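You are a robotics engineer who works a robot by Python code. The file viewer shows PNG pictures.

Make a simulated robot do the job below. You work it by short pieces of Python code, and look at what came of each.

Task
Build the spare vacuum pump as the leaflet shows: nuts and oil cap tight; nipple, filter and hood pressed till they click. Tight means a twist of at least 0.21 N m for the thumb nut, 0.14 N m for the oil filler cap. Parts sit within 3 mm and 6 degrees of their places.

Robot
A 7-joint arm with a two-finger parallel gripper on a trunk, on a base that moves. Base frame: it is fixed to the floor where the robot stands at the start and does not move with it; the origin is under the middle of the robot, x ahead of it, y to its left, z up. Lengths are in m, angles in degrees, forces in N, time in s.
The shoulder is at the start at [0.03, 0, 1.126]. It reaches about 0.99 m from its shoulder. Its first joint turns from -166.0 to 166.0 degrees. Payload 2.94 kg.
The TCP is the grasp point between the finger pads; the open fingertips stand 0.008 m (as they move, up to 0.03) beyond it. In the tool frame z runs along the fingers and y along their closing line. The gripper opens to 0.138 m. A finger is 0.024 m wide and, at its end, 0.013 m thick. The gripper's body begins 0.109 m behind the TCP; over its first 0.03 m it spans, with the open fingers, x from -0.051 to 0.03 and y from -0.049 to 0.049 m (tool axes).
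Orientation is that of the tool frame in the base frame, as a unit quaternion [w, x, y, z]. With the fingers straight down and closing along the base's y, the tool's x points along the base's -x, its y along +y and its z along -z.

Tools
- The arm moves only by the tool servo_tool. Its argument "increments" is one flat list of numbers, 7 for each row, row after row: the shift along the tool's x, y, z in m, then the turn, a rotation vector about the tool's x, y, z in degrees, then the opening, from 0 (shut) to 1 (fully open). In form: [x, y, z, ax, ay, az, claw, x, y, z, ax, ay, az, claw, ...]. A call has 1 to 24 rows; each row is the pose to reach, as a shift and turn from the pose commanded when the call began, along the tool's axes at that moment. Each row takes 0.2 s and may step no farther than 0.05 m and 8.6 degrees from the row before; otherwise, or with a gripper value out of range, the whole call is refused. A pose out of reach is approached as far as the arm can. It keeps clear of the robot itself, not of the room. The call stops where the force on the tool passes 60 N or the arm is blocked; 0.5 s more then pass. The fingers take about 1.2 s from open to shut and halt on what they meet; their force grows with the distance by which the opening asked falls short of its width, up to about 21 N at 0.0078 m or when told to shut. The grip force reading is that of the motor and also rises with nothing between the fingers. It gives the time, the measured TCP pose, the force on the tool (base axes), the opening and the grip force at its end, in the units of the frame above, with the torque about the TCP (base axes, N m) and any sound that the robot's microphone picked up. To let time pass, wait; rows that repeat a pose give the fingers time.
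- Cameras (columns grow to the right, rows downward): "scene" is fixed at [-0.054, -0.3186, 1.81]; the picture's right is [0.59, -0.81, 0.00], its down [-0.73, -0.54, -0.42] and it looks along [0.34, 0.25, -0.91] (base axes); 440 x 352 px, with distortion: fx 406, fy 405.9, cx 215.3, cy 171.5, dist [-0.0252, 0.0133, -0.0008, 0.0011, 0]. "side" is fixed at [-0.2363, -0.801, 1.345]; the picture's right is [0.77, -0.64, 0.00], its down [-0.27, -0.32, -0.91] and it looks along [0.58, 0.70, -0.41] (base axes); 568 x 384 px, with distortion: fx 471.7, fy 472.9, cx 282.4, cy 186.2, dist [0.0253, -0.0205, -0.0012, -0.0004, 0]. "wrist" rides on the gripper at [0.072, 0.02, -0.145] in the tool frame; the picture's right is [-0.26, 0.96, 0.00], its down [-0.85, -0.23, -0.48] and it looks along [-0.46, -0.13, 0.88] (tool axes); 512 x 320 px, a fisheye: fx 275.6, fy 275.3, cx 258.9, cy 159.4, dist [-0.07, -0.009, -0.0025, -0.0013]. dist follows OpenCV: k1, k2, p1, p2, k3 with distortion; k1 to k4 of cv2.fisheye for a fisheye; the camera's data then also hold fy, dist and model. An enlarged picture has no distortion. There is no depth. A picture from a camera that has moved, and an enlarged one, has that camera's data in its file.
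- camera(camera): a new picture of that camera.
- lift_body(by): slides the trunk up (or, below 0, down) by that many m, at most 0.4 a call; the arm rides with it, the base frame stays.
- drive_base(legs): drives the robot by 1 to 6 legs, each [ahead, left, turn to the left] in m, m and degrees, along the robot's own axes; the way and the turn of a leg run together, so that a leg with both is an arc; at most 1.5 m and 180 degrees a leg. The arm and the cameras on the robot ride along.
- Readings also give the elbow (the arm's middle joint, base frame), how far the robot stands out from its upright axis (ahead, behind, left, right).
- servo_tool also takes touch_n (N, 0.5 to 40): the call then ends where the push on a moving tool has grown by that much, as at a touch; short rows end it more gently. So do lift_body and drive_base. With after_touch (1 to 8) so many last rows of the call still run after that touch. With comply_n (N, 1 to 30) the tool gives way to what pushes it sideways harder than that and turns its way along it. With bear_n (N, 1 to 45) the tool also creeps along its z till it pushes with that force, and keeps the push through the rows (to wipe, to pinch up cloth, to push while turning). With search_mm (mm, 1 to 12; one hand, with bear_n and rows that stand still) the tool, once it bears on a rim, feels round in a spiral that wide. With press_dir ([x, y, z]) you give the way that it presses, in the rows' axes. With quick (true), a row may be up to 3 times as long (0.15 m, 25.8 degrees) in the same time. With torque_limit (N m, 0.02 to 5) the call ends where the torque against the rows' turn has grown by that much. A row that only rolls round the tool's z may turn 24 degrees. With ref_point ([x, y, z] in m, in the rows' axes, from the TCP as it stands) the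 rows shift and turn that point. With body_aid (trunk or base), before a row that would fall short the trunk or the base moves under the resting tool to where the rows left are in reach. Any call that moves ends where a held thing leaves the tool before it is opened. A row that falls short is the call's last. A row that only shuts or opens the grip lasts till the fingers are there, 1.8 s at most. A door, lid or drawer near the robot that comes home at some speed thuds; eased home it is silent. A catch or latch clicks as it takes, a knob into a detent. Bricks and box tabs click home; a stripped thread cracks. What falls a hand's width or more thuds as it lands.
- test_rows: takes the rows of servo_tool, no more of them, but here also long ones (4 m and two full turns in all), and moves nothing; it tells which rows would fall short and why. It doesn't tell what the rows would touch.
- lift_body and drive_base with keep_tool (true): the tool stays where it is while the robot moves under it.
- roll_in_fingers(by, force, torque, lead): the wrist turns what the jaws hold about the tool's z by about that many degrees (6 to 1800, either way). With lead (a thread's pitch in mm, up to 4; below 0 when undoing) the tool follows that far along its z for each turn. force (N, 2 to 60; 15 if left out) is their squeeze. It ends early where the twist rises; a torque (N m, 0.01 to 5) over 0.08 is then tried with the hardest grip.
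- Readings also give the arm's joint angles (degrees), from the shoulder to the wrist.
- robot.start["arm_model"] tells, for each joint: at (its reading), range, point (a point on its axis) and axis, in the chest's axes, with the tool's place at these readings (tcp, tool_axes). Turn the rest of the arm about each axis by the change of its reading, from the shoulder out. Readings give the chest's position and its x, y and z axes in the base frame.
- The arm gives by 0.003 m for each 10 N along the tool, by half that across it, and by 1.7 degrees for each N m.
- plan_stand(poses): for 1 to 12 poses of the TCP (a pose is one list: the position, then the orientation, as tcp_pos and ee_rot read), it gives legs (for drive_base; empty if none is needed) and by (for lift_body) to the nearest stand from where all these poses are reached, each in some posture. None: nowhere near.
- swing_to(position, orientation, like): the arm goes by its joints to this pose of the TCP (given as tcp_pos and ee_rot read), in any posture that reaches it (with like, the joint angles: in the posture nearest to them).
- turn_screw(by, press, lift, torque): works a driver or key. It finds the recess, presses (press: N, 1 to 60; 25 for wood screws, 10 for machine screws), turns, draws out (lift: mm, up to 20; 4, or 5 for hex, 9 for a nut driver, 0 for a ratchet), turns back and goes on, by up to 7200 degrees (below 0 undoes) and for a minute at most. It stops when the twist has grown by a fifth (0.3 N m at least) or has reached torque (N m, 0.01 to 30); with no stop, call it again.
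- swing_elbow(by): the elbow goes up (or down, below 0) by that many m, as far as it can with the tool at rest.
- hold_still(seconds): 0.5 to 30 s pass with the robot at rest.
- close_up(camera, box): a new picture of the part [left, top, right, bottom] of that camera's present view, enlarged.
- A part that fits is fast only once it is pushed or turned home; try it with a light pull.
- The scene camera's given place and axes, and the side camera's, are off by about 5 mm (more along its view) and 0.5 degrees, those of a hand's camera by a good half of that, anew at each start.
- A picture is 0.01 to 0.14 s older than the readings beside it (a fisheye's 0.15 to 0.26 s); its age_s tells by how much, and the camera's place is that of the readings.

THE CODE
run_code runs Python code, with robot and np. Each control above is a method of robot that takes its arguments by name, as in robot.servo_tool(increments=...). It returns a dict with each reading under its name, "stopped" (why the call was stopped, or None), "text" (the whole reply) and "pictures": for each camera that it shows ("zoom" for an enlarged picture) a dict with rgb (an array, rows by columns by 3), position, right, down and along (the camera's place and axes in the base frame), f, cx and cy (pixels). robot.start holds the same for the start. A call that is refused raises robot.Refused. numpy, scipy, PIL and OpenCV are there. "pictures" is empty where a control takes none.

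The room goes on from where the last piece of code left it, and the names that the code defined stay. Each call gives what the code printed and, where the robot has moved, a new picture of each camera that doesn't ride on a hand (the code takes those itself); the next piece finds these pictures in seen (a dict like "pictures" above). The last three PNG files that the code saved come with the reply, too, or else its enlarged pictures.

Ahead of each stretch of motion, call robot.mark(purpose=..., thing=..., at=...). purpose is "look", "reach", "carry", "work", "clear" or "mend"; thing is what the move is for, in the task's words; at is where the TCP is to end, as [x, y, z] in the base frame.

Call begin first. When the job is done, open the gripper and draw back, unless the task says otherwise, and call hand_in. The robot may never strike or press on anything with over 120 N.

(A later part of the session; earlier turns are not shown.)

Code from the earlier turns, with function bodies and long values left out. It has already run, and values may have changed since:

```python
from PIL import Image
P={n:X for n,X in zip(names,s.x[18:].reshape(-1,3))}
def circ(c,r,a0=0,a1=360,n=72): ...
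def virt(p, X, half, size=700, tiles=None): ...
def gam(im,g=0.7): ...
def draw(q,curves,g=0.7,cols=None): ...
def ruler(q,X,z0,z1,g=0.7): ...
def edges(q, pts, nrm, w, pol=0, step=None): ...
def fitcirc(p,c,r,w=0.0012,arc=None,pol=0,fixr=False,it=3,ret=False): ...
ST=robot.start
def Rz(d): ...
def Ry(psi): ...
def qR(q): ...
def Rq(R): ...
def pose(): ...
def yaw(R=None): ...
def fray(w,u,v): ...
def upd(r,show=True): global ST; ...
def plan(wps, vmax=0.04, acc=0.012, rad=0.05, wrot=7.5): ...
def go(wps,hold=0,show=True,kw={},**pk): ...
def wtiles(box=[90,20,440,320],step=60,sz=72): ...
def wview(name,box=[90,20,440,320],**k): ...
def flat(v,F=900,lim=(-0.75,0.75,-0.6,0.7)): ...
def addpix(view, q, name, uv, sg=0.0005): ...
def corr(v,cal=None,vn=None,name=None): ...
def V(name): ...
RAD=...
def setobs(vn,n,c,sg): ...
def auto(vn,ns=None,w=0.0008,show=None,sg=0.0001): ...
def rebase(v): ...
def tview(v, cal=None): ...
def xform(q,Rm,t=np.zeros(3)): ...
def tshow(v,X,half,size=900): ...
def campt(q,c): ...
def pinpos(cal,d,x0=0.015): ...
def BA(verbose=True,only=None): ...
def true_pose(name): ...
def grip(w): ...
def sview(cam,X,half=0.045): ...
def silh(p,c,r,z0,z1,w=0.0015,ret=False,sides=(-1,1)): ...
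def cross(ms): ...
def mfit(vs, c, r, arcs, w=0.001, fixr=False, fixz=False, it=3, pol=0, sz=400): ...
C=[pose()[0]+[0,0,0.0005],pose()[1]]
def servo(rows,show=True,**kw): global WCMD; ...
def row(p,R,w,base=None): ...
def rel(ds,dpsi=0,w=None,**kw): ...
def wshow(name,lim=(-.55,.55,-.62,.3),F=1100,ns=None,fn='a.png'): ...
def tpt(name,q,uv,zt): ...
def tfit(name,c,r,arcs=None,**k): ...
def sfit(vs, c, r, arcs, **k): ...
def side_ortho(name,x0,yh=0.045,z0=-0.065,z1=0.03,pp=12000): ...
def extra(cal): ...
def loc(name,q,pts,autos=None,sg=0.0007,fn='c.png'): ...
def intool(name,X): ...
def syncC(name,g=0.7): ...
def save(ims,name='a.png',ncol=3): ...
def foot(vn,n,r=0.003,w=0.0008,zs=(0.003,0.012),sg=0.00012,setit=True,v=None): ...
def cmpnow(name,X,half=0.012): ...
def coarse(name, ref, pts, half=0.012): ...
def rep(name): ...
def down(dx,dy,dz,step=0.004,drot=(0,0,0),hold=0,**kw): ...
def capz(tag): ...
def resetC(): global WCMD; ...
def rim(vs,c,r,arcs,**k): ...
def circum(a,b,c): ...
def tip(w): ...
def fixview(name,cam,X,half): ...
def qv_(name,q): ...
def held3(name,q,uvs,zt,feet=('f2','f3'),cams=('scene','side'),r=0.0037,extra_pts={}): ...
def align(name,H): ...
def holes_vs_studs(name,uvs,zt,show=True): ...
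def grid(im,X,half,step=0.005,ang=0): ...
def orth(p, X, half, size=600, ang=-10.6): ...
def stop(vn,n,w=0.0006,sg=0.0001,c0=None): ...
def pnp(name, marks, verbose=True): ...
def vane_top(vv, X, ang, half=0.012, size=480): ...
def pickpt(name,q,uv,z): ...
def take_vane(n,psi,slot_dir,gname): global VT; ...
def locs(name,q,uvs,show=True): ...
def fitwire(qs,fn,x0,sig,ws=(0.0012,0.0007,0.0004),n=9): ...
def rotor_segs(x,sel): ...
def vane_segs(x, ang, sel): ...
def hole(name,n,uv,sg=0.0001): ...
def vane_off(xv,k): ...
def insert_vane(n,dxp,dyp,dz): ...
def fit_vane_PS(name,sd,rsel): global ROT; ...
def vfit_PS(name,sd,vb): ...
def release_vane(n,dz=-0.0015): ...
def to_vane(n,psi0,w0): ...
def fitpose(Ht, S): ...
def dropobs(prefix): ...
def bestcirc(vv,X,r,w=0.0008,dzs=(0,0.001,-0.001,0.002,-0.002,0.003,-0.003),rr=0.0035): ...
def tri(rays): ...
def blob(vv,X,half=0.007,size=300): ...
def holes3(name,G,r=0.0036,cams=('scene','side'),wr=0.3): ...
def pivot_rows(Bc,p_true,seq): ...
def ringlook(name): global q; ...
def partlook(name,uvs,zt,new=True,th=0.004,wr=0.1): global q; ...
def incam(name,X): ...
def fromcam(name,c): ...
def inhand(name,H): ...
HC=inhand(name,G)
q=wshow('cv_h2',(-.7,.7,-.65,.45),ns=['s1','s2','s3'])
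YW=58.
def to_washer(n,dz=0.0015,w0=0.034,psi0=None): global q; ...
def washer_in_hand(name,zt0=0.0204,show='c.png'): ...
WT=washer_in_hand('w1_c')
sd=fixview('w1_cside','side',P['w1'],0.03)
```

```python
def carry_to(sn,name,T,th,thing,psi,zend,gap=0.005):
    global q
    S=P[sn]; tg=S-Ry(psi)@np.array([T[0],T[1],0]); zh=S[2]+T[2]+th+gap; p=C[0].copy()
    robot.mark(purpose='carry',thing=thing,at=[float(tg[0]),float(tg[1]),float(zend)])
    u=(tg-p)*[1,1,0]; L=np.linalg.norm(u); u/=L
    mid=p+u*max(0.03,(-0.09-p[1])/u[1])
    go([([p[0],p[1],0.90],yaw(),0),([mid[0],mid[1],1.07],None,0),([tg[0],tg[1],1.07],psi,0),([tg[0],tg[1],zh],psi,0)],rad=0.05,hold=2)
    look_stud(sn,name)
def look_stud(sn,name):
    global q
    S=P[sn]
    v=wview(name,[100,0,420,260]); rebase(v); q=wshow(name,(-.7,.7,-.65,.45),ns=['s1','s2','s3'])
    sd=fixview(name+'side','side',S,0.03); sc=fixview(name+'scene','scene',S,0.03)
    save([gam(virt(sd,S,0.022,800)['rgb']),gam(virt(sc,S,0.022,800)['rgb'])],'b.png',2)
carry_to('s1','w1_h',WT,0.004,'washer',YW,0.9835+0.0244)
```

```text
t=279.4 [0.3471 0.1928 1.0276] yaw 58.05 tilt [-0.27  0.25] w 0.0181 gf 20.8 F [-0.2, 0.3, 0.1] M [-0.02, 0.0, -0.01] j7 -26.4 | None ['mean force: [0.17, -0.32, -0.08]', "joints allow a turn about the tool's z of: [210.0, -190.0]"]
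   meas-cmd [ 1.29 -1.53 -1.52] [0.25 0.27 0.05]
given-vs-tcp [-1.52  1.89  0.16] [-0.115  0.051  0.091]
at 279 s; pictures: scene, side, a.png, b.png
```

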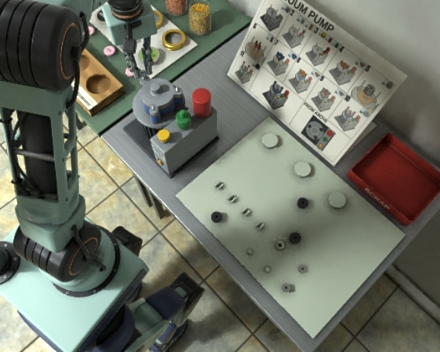

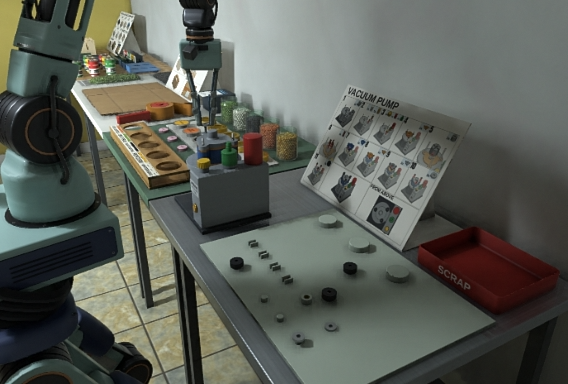

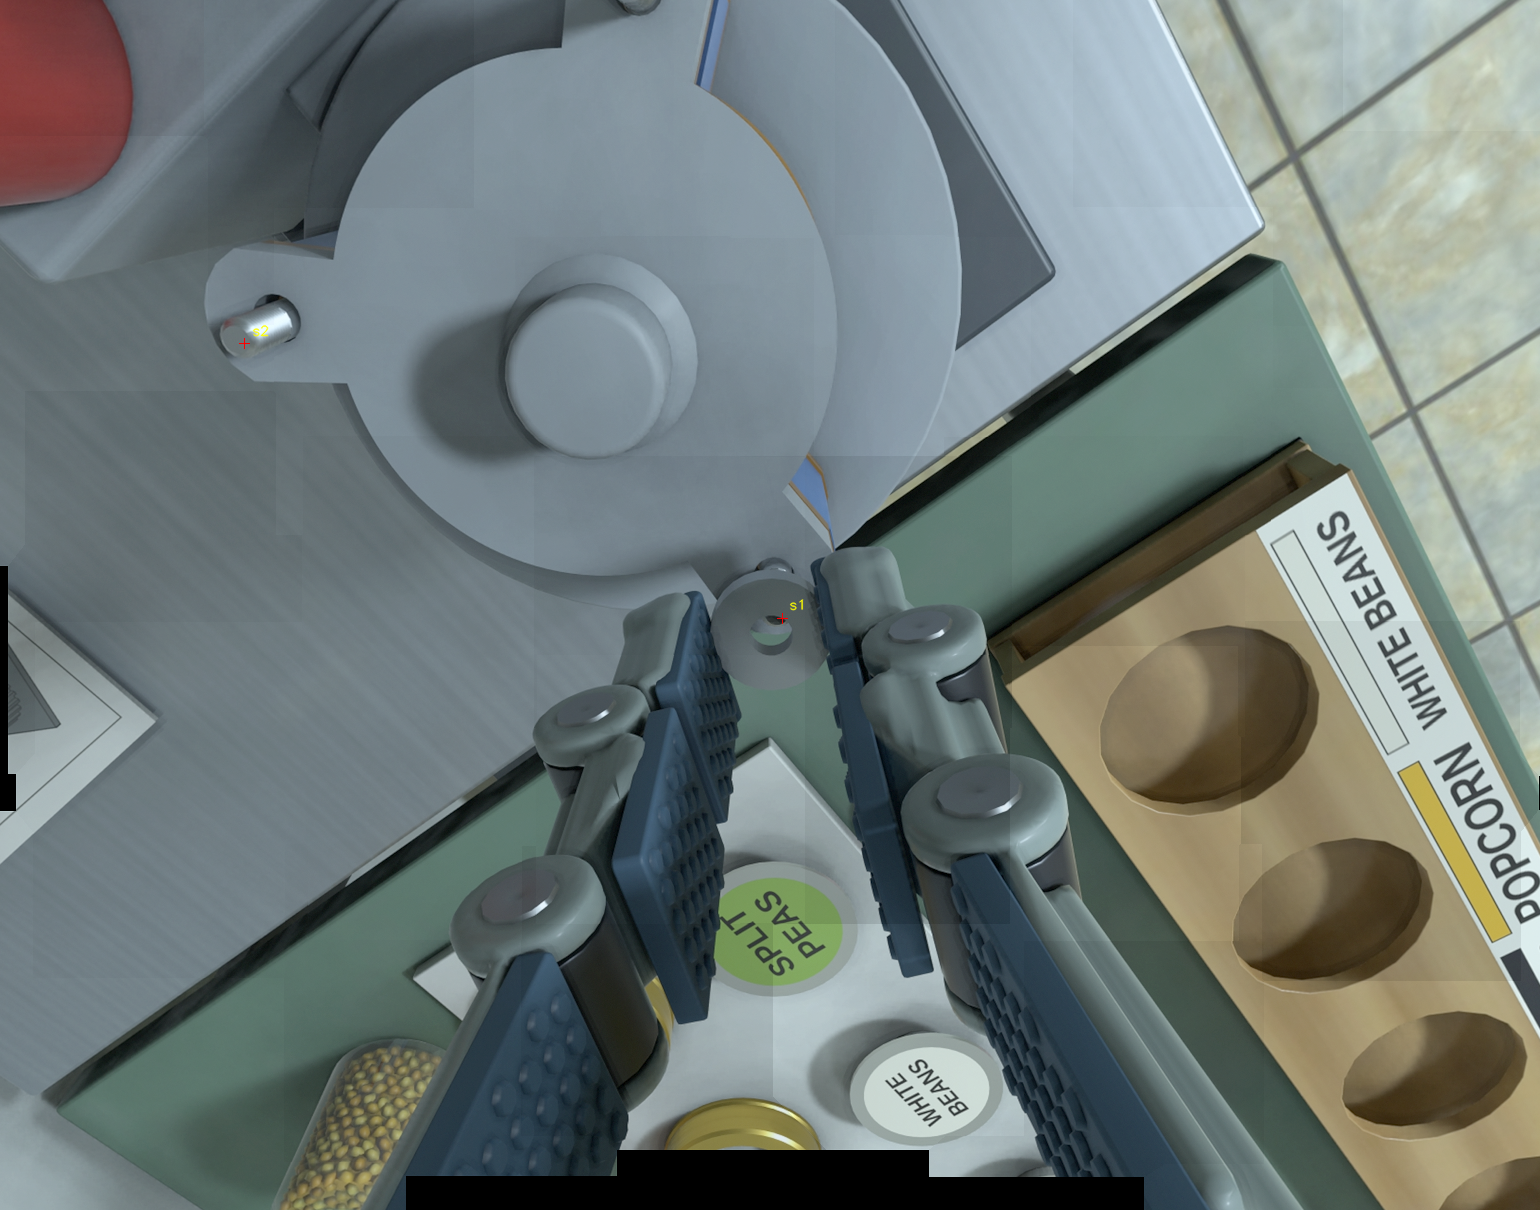

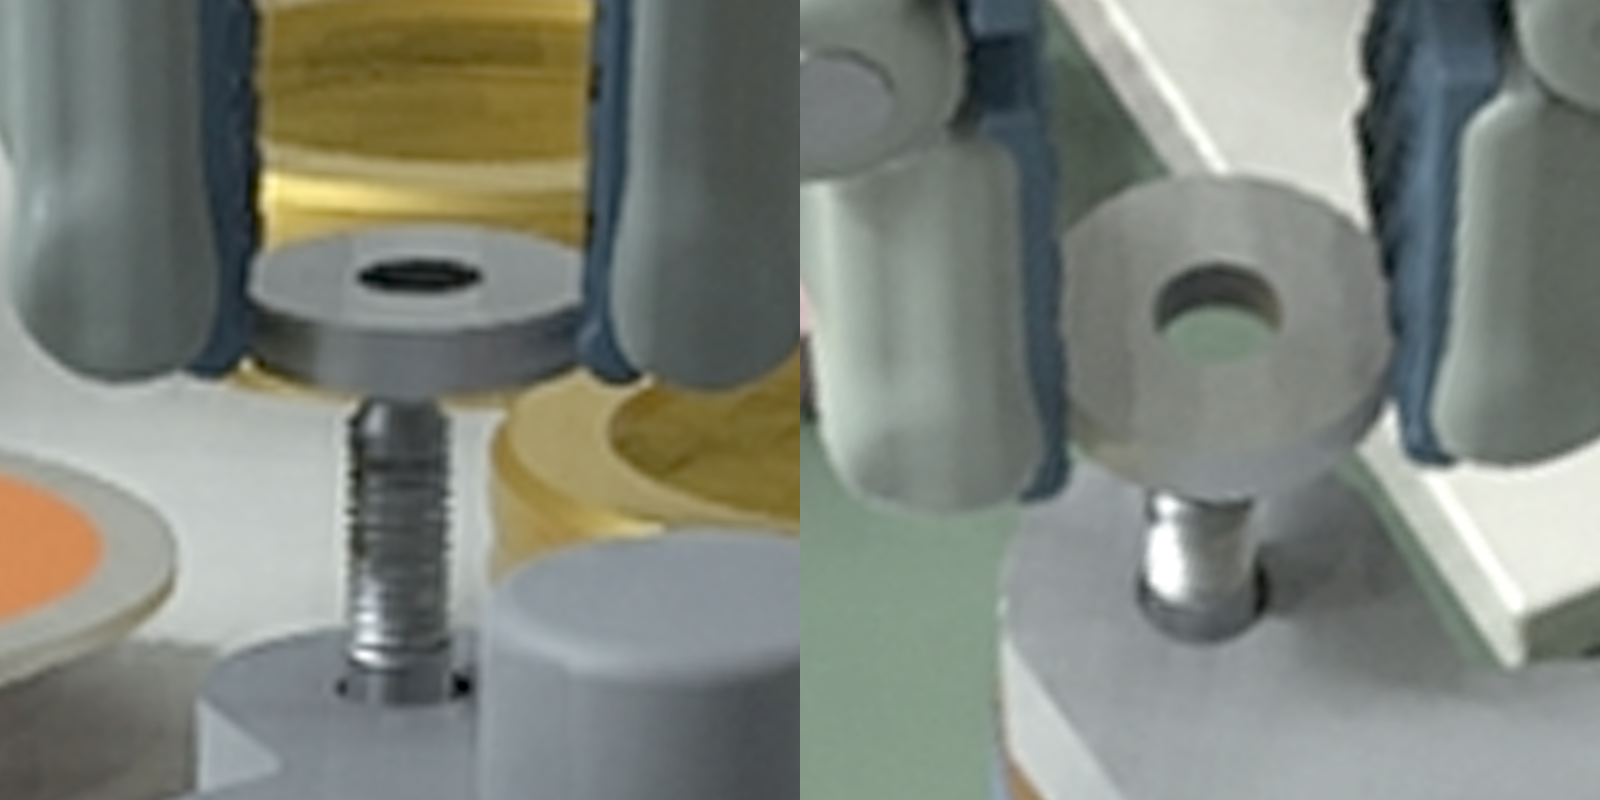

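```python
def hole_vs(sn,name,T,r=0.0036):
    p,R=true_pose(name); g=p+R@T
    H=holes3(name,[g],r=r,wr=0.01)[0]
    d=P[sn]-H; print('hole',np.round(H,4),'to stud mm',np.round(1000*d,2)); return H,d
H,d=hole_vs('s1','w1_h',WT)
```

```text
[ 345.35  192.61 1006.71] [1.07, 0.06, 0.05]
hole [0.3454 0.1926 1.0067] to stud mm [-1.07  0.3  -6.99]
at 279 s; pictures: c.png
```

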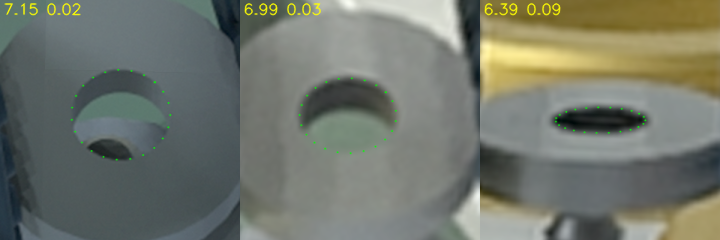

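```python
r=down(-0.0009,0.0003,-0.0225,step=0.004,drot=(-0.2,-0.2,0),touch_n=3)
look_stud('s1','w1_s')
save([gam(virt(V('w1_sside'),P['s1']-[0,0,0.012],0.018,650)['rgb']),gam(virt(V('w1_sscene'),P['s1']-[0,0,0.012],0.018,650)['rgb']),gam(virt(V('w1_s'),P['s1']-[0,0,0.012],0.018,650)['rgb'])],'b.png',3)
import os; os.remove('a.png')
```

```text
t=281.3 [0.3459 0.1941 1.0082] yaw 57.90 tilt [ 0.17 -0.3 ] w 0.0181 gf 20.7 F [-0.5, -0.6, 0.0] M [-0.02, -0.02, -0.04] j7 -25.2 | stopped in row 6: the force on the tool changed by as much as was asked; the commanded pose now lies on the row's line, as far along as the tool got ["joints allow a turn about the tool's z of: [260.0, -190.0]", "stopped in row 6: the force on the tool changed by as much as was asked; the commanded pose now lies on the row's line, as far along as the tool got"]
given-vs-tcp [ 0.52 -1.14  0.5 ] [0.112 0.104 0.263]
at 281 s; pictures: scene, side, b.png
```

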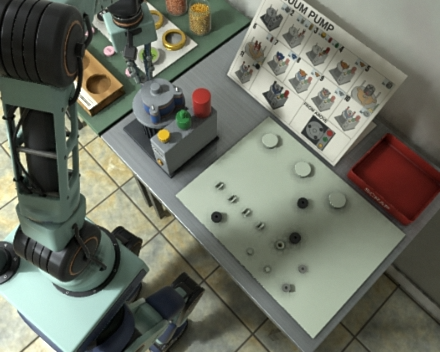

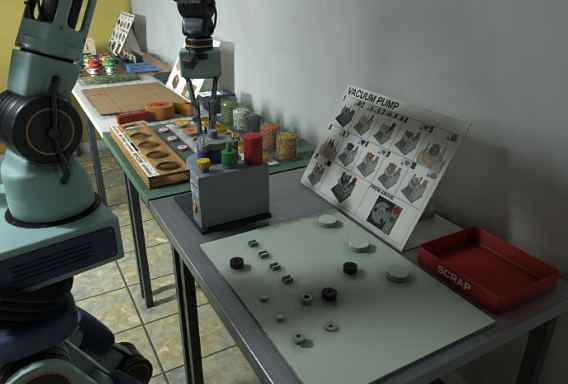

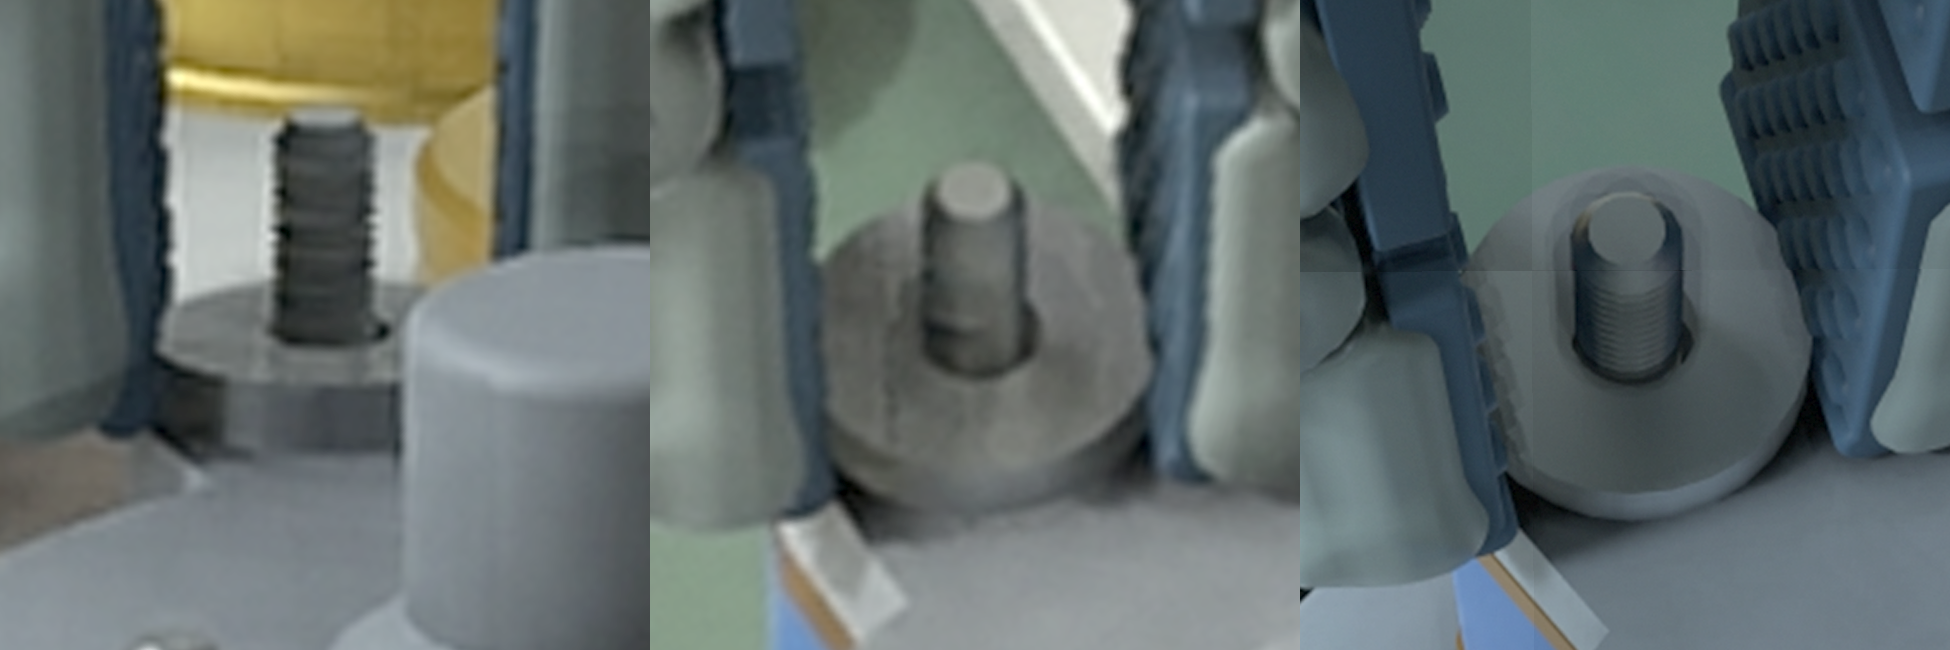

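```python
def washer_h(sn,name,z=0.9875):
    a=np.degrees(np.arctan2(*(np.array(V(name+'side')['position'])-P[sn])[:2][::-1]))
    c,r,er,i=rim([V(name+'side'),V(name+'scene')],np.r_[P[sn][:2],z],0.01,[[(a-65,a+20)],[(a-60,a+60),(a+115,a+150),(a+210,a+245)]],w=0.001,fixr=True)
    print('washer top',np.round(c,4),'off',np.round(1000*(c-P[sn])[:2],2),er); return c,i
c,i=washer_h('s1','w1_s'); save(i,'c.png')
if c[2]<0.9882:
    robot.mark(purpose='clear',thing='washer',at=[0.345,0.194,1.06])
    grip(0.028)
    to_washer('w2',dz=0.0005,w0=0.028)
```

```text
washer top [0.3435 0.1927 0.9872] off [-0.79 -0.21] 0.030738244708630524
t=281.9 [0.3458 0.1942 1.0083] yaw 57.90 tilt [ 0.07 -0.36] w 0.0281 gf 0.0 F [-1.1, 0.5, 0.0] M [0.03, 0.02, 0.02] j7 -25.2 | None ['mean force: [0.14, -0.04, 0.44]', "joints allow a turn about the tool's z of: [260.0, -190.0]"]
t=286.8 [ 0.1581 -0.3706  0.8445] yaw 58.00 tilt [-0.21  0.14] w 0.0299 gf 0.0 F [-0.2, -0.7, -0.6] M [-0.01, -0.01, 0.05] j7 -124.7 | None ['mean force: [0.03, -0.01, -0.45]', "joints allow a turn about the tool's z of: [340.0, -110.0]"]
   meas-cmd [-1.85 -0.   -0.94] [ 0.14  0.21 -0.  ]
given-vs-tcp [0.17 0.69 0.13] [-0.103 -0.083  0.207]
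at 287 s; pictures: scene, side, c.png, a.png, b.png
```

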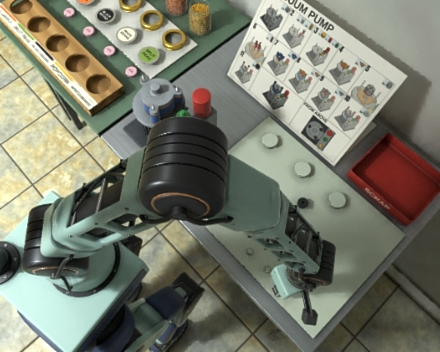

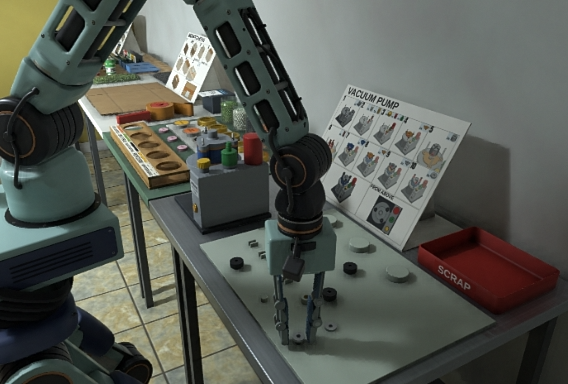

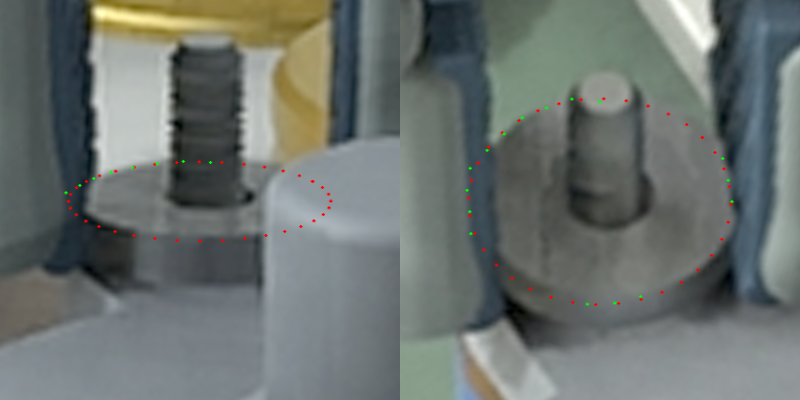

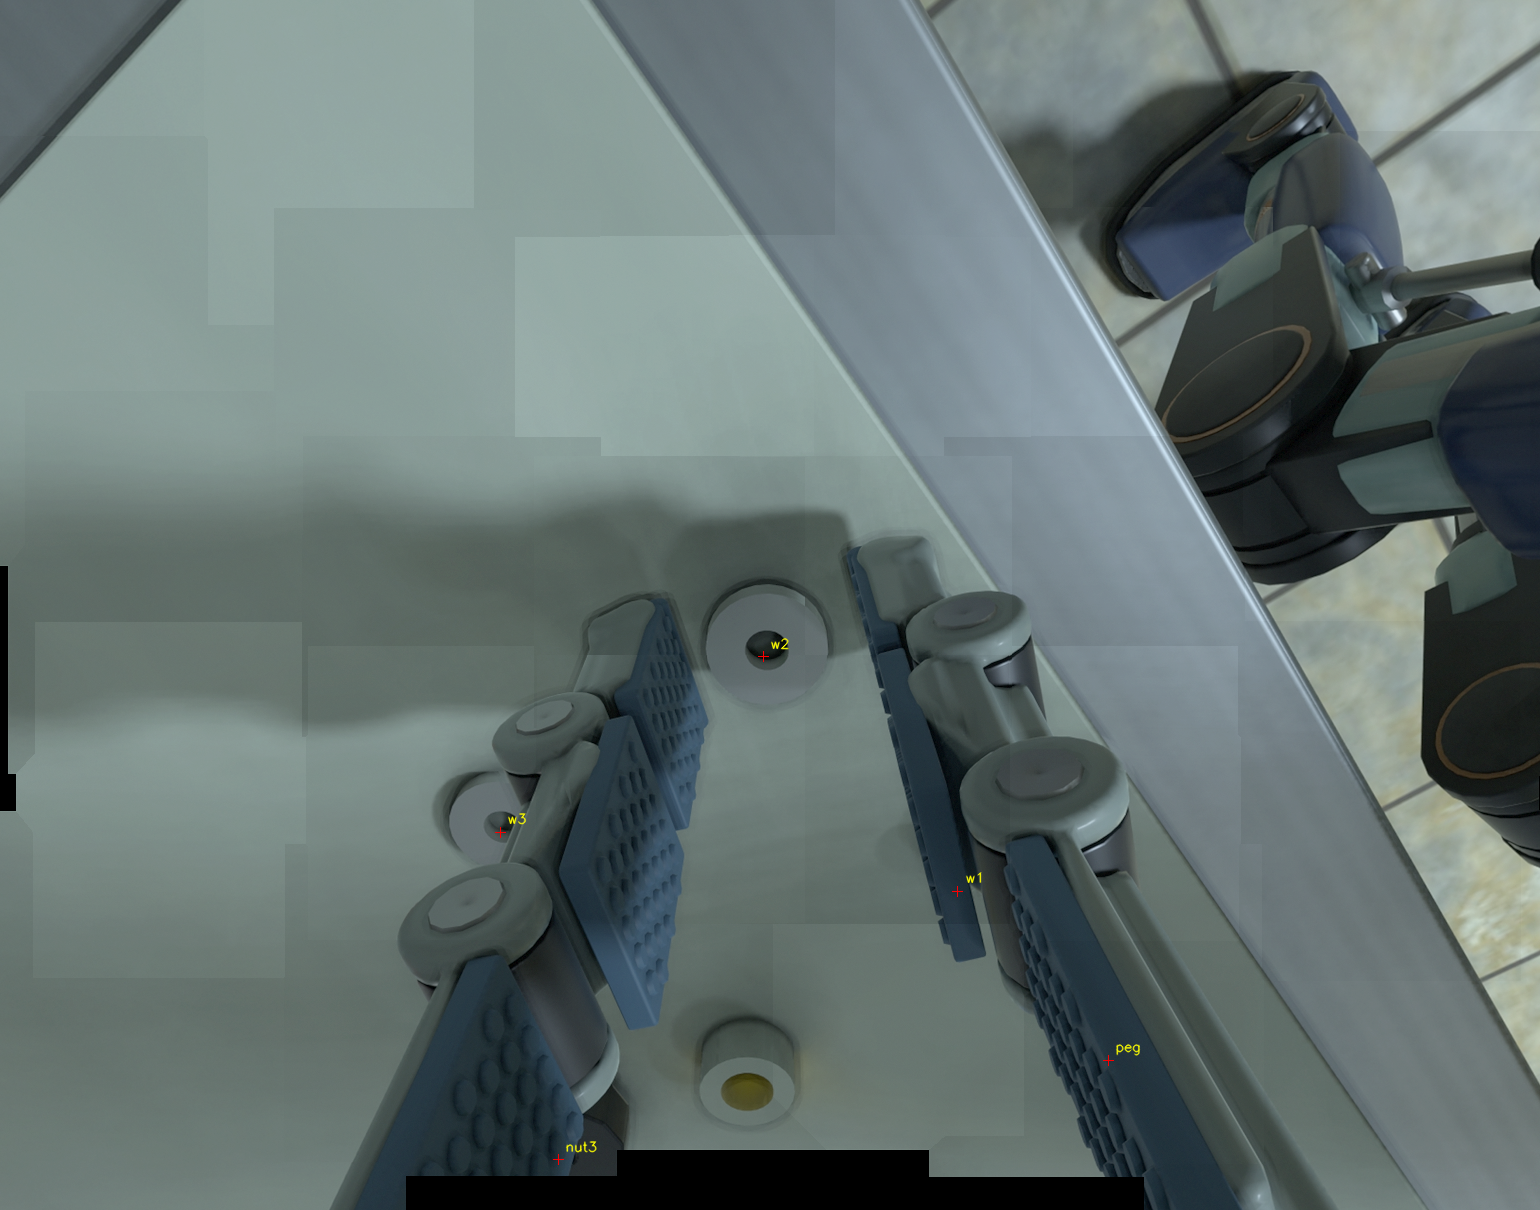

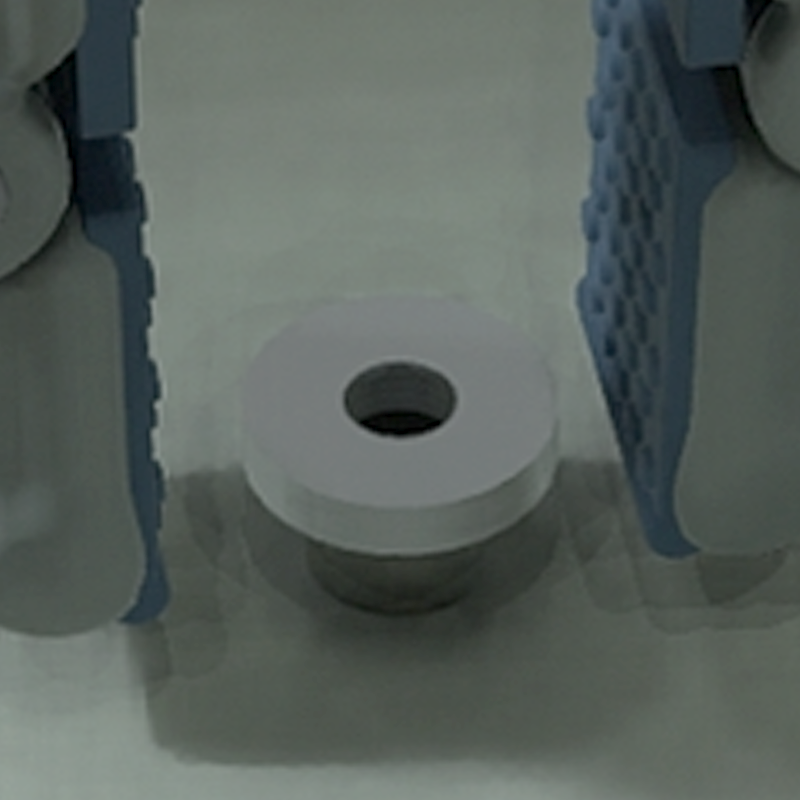

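```python
def depth_by_dia(name,uv,z,r=0.01,arc=None,w=0.0008):
    vv=V(name); c0=pickpt(name,q,uv,z); c,r_,e=fitcirc(vv,c0,r,w=w,arc=arc); cam=np.array(vv['position'])
    X=cam+(c-cam)*r/r_; T=intool(name,X); print('dia',round(2000*r_,3),round(e,3),'tool',np.round(1000*T,2)); return T
depth_by_dia('w2_g',(767,650),P['w2'][2])
marks=[hole('w2_g','w2',(767,650),0.0001)]
c,r,e=fitcirc(V('w2_g'),pickpt('w2_g',q,(501,826),P['w3'][2]),0.01,w=0.0008,arc=[(-150,-20)]); print(r,e); marks.append((P['w3'],c,0.0002))
pnp('w2_g',marks); rep('w2_g'); print(1000*intool('w2_g',P['w2']))
S=P['s1']-[0,0,0.012]
save([gam(virt(sview('side',S,0.03),S,0.018,650)['rgb']),gam(virt(sview('scene',S,0.03),S,0.018,650)['rgb'])],'b.png',2)
```

```text
dia 20.014 0.029 tool [-0.02 -0.78 19.68]
w2 7.12 0.02
0.009911232088304378 0.00893469470192731
pnp w2_g [1.09 0.26 0.23] [ 0.   -0.01  0.03] res [[-0.03, 0.0], [0.08, 0.05]]
true [ 0.1592 -0.3703  0.8447] yaw 58.02 tilt [-0.2   0.15] true-C [-0.12  0.26 -0.38] [0.11 0.14 0.02]
[-0.1781 -0.8725 20.0191]
at 287 s; pictures: b.png
```

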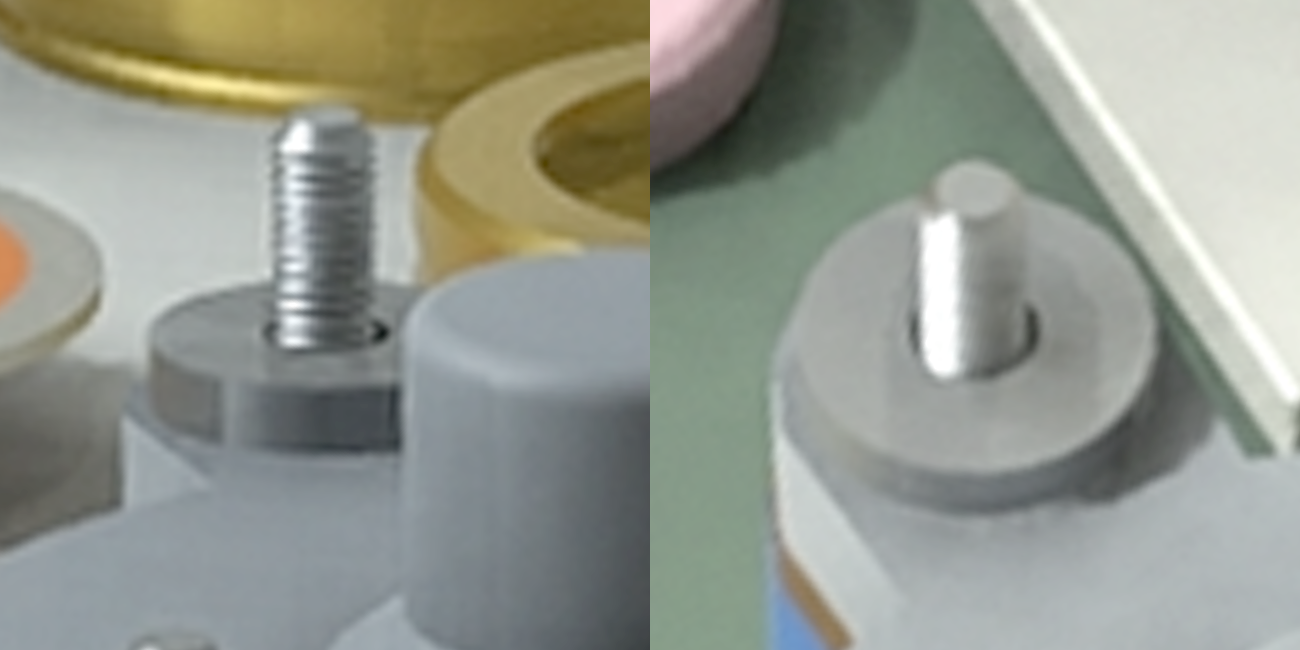

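```python
grip(0)
WT=washer_in_hand('w2_c',0.0199)
if 0.016<ST['gripper_width']<0.021:
    carry_to('s2','w2_h',WT,0.004,'washer',YW,0.9835+0.0244,gap=0.006)
    H,d=hole_vs('s2','w2_h',WT)
    os.remove('a.png')
```

```text
t=287.6 [ 0.1582 -0.3706  0.8446] yaw 58.00 tilt [-0.06  0.1 ] w 0.0181 gf 20.5 F [-0.5, 0.0, 0.1] M [0.01, 0.02, -0.04] j7 -124.7 | None ['mean force: [0.21, -0.08, 0.17]', "joints allow a turn about the tool's z of: [340.0, -110.0]"]
given-vs-tcp [0.47 0.67 0.24] [-0.074  0.061  0.205]
hole 7.13 0.012 outer 20.035 0.058 dc [-0.01 -0.03  0.  ] tool [-0.2   0.41 19.9 ]
t=292.1 [0.3671 0.1039 1.03  ] yaw 58.00 tilt [-0.06  0.1 ] w 0.0181 gf 20.7 F [-0.1, -0.1, 0.8] M [-0.02, -0.04, -0.02] j7 -40.9 | None ['mean force: [0.08, 0.4, -0.31]', "joints allow a turn about the tool's z of: [270.0, -180.0]"]
   meas-cmd [0.75 1.07 0.41] [ 0.1   0.06 -0.  ]
given-vs-tcp [-1.43 -0.63 -0.56] [0.021 0.023 0.243]
[ 366.61  103.5  1009.32] [1.22, 0.02, 0.01]
hole [0.3666 0.1035 1.0093] to stud mm [-0.5  -0.28 -9.63]
at 292 s; pictures: scene, side, b.png, c.png
```

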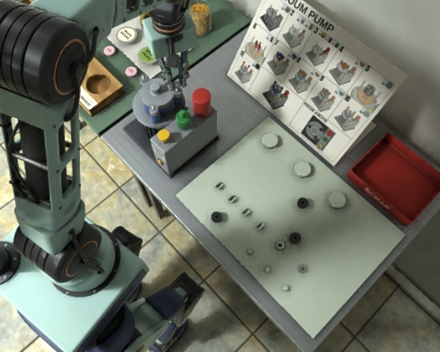

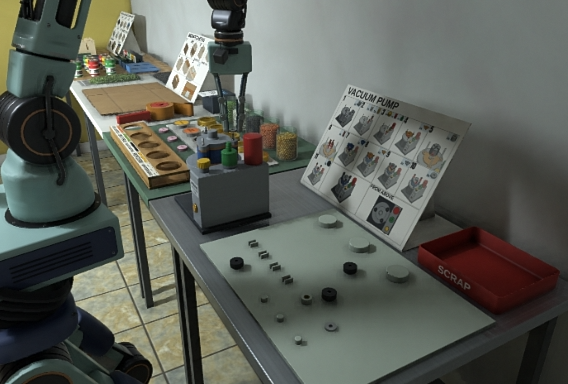

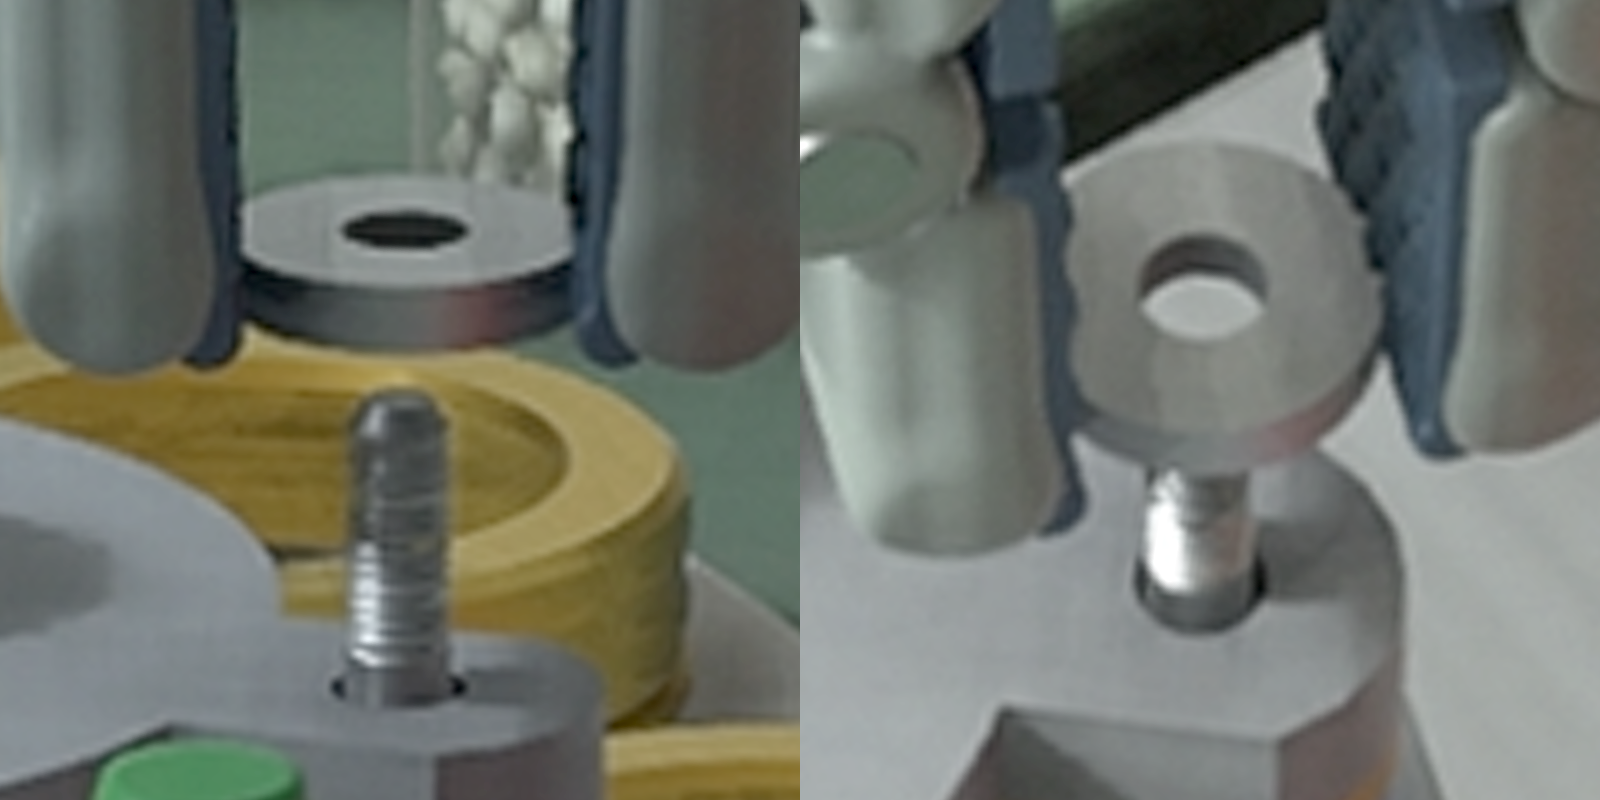

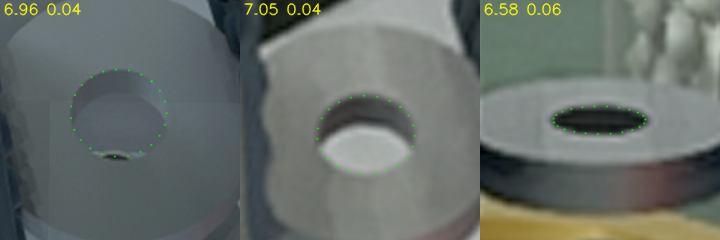

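```python
r=down(-0.0004,-0.0002,-0.025,step=0.004,touch_n=3)
def look_low(sn,name,dz=0.012,half=0.018):
    look_stud(sn,name); os.remove('a.png'); S=P[sn]-[0,0,dz]
    save([gam(virt(V(name+k),S,half,650)['rgb']) for k in ('side','scene','')],'b.png',3)
look_low('s2','w2_s'); c,i=washer_h('s2','w2_s')
```

```text
t=294.1 [0.3661 0.1031 1.0105] yaw 58.00 tilt [-0.06  0.1 ] w 0.0181 gf 20.9 F [-0.3, 0.6, 0.4] M [-0.01, 0.02, -0.03] j7 -40.4 | stopped in row 7: the force on the tool changed by as much as was asked; the commanded pose now lies on the row's line, as far along as the tool got ["joints allow a turn about the tool's z of: [270.0, -180.0]", "stopped in row 7: the force on the tool changed by as much as was asked; the commanded pose now lies on the row's line, as far along as the tool got"]
given-vs-tcp [-0.33  1.07 -0.96] [0.037 0.124 0.2  ]
washer top [0.3647 0.1018 0.9883] off [-1.46 -1.41] 0.03733059532281677
at 294 s; pictures: scene, side, b.png
```

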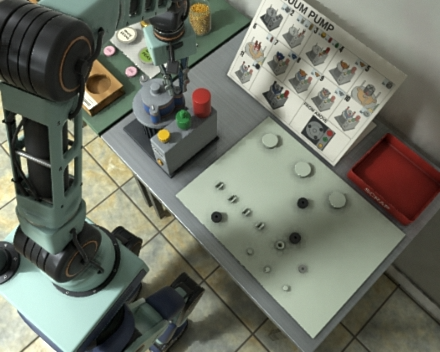

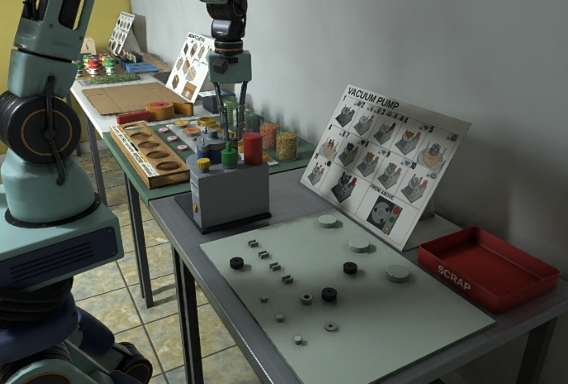

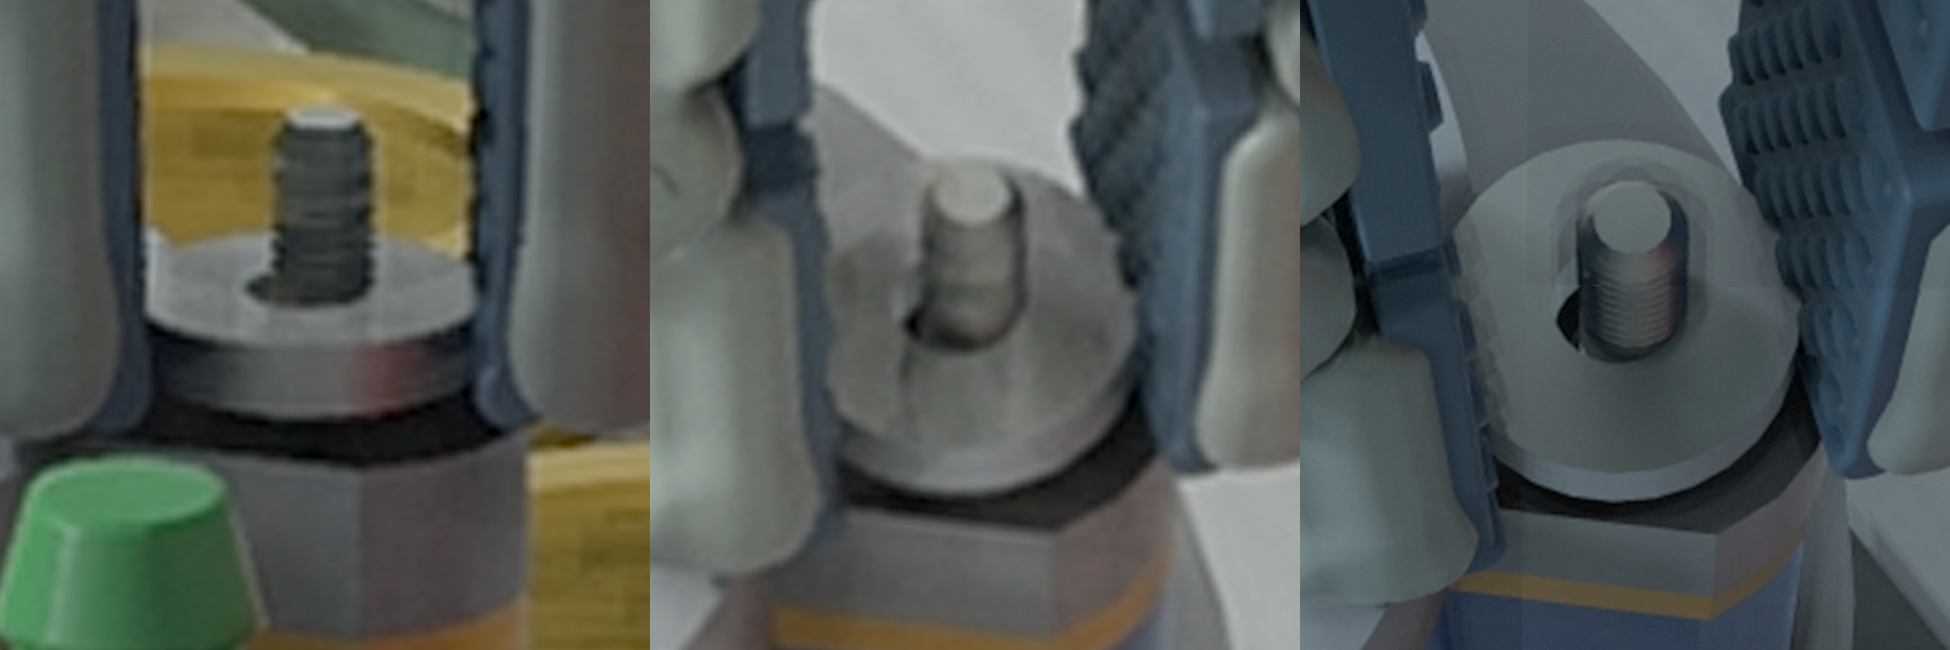

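```python
def washer_fit(sn,name,c0):
    out=[]; rays=[]
    for k in ('side','scene'):
        vv=V(name+k); a=np.degrees(np.arctan2(*(np.array(vv['position'])-P[sn])[:2][::-1]))
        arc=[(a-55,a+55),(a+125,a+155),(a+205,a+235)]
        c,r,e,qq=fitcirc(vv,c0,0.01,w=0.0012 if k=='scene' else 0.002,arc=arc,fixr=True,ret=True); rays.append((np.array(vv['position']),c,1)); out.append(draw(qq,[circ(c,r,n=36)])); print(k,round(e,3))
    X=tri(rays); print('washer top',np.round(X,4),'to stud',np.round(1000*(P[sn]-X)[:2],2)); save(out,'c.png'); return X
X=washer_fit('s2','w2_s',np.r_[P['s2'][:2]+[-0.0007,0.0005],0.9898])
```

```text
side 0.224
scene 0.056
washer top [0.3652 0.104  0.9897] to stud [ 0.87 -0.79]
at 294 s; pictures: c.png
```

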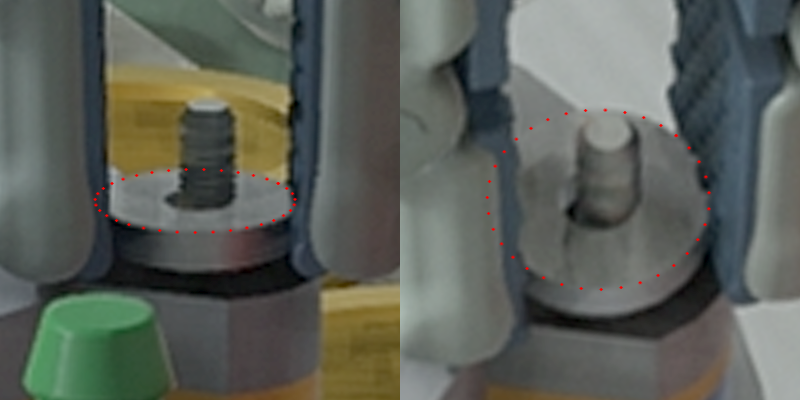

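```python
dd=np.array([0.0008,-0.00065,0])
r=rel([dd*min(1,(i+1)/4) for i in range(7)],bear_n=2.5)
look_low('s2','w2_s2'); X=washer_fit('s2','w2_s2',np.r_[P['s2'][:2],0.9882])
```

```text
t=295.9 [0.3671 0.1029 1.0068] yaw 58.00 tilt [-0.21  0.14] w 0.0181 gf 21.0 F [0.6, 0.0, 2.2] M [0.03, 0.0, 0.01] j7 -40.6 | None ['mean force: [0.26, -0.11, 0.77]', "joints allow a turn about the tool's z of: [270.0, -180.0]"]
given-vs-tcp [-1.03 -0.01  1.23] [-0.063 -0.057  0.206]
side 0.103
scene 0.046
washer top [0.366  0.1031 0.9875] to stud [0.12 0.11]
at 296 s; pictures: scene, side, b.png, c.png
```

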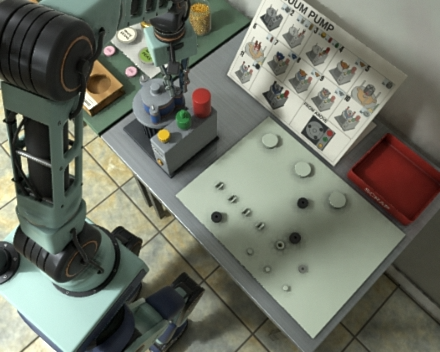

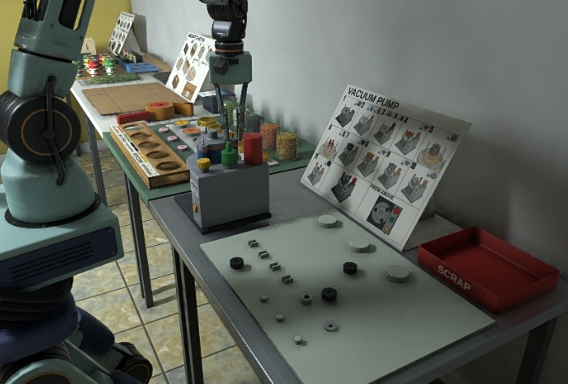

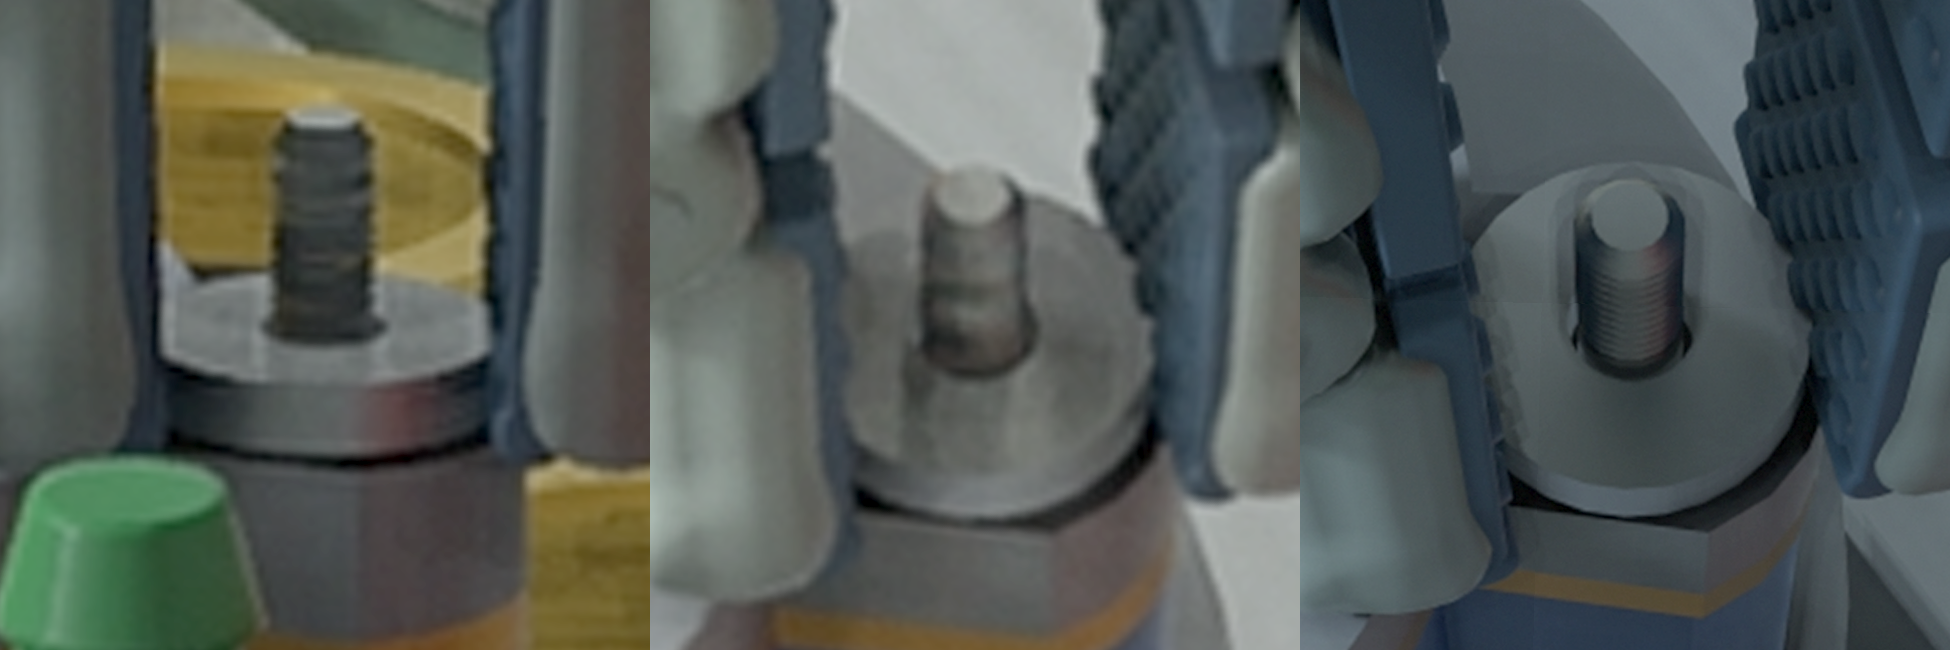

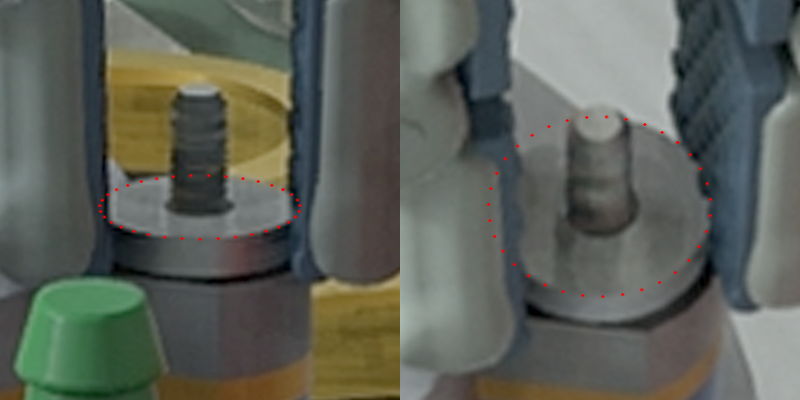

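```python
robot.mark(purpose='clear',thing='washer',at=[0.367,0.103,1.06])
grip(0.028)
to_washer('w3',dz=0.005,w0=0.028)
depth_by_dia('w3_g',(765,625),P['w3'][2])
```

```text
t=296.6 [0.3675 0.1026 1.0069] yaw 58.00 tilt [-0.21  0.14] w 0.028 gf 0.0 F [-0.3, -0.4, 2.8] M [0.0, 0.06, 0.02] j7 -40.6 | None ['mean force: [0.65, -0.23, 2.88]', "joints allow a turn about the tool's z of: [270.0, -180.0]"]
t=301.0 [ 0.223  -0.3782  0.8406] yaw 58.25 tilt [-0.21  0.14] w 0.0297 gf 0.1 F [-0.1, 0.5, -0.4] M [0.01, 0.0, 0.02] j7 -117.5 | None ['mean force: [-0.14, -0.17, -0.27]', "joints allow a turn about the tool's z of: [330.0, -110.0]"]
   meas-cmd [-0.73  1.43 -0.48] [0.14 0.21 0.25]
given-vs-tcp [ 1.24 -0.87  0.43] [-0.184  0.037  0.006]
dia 19.788 0.022 tool [ 0.45 -0.6  26.56]
at 301 s; pictures: scene, side, a.png, b.png
```

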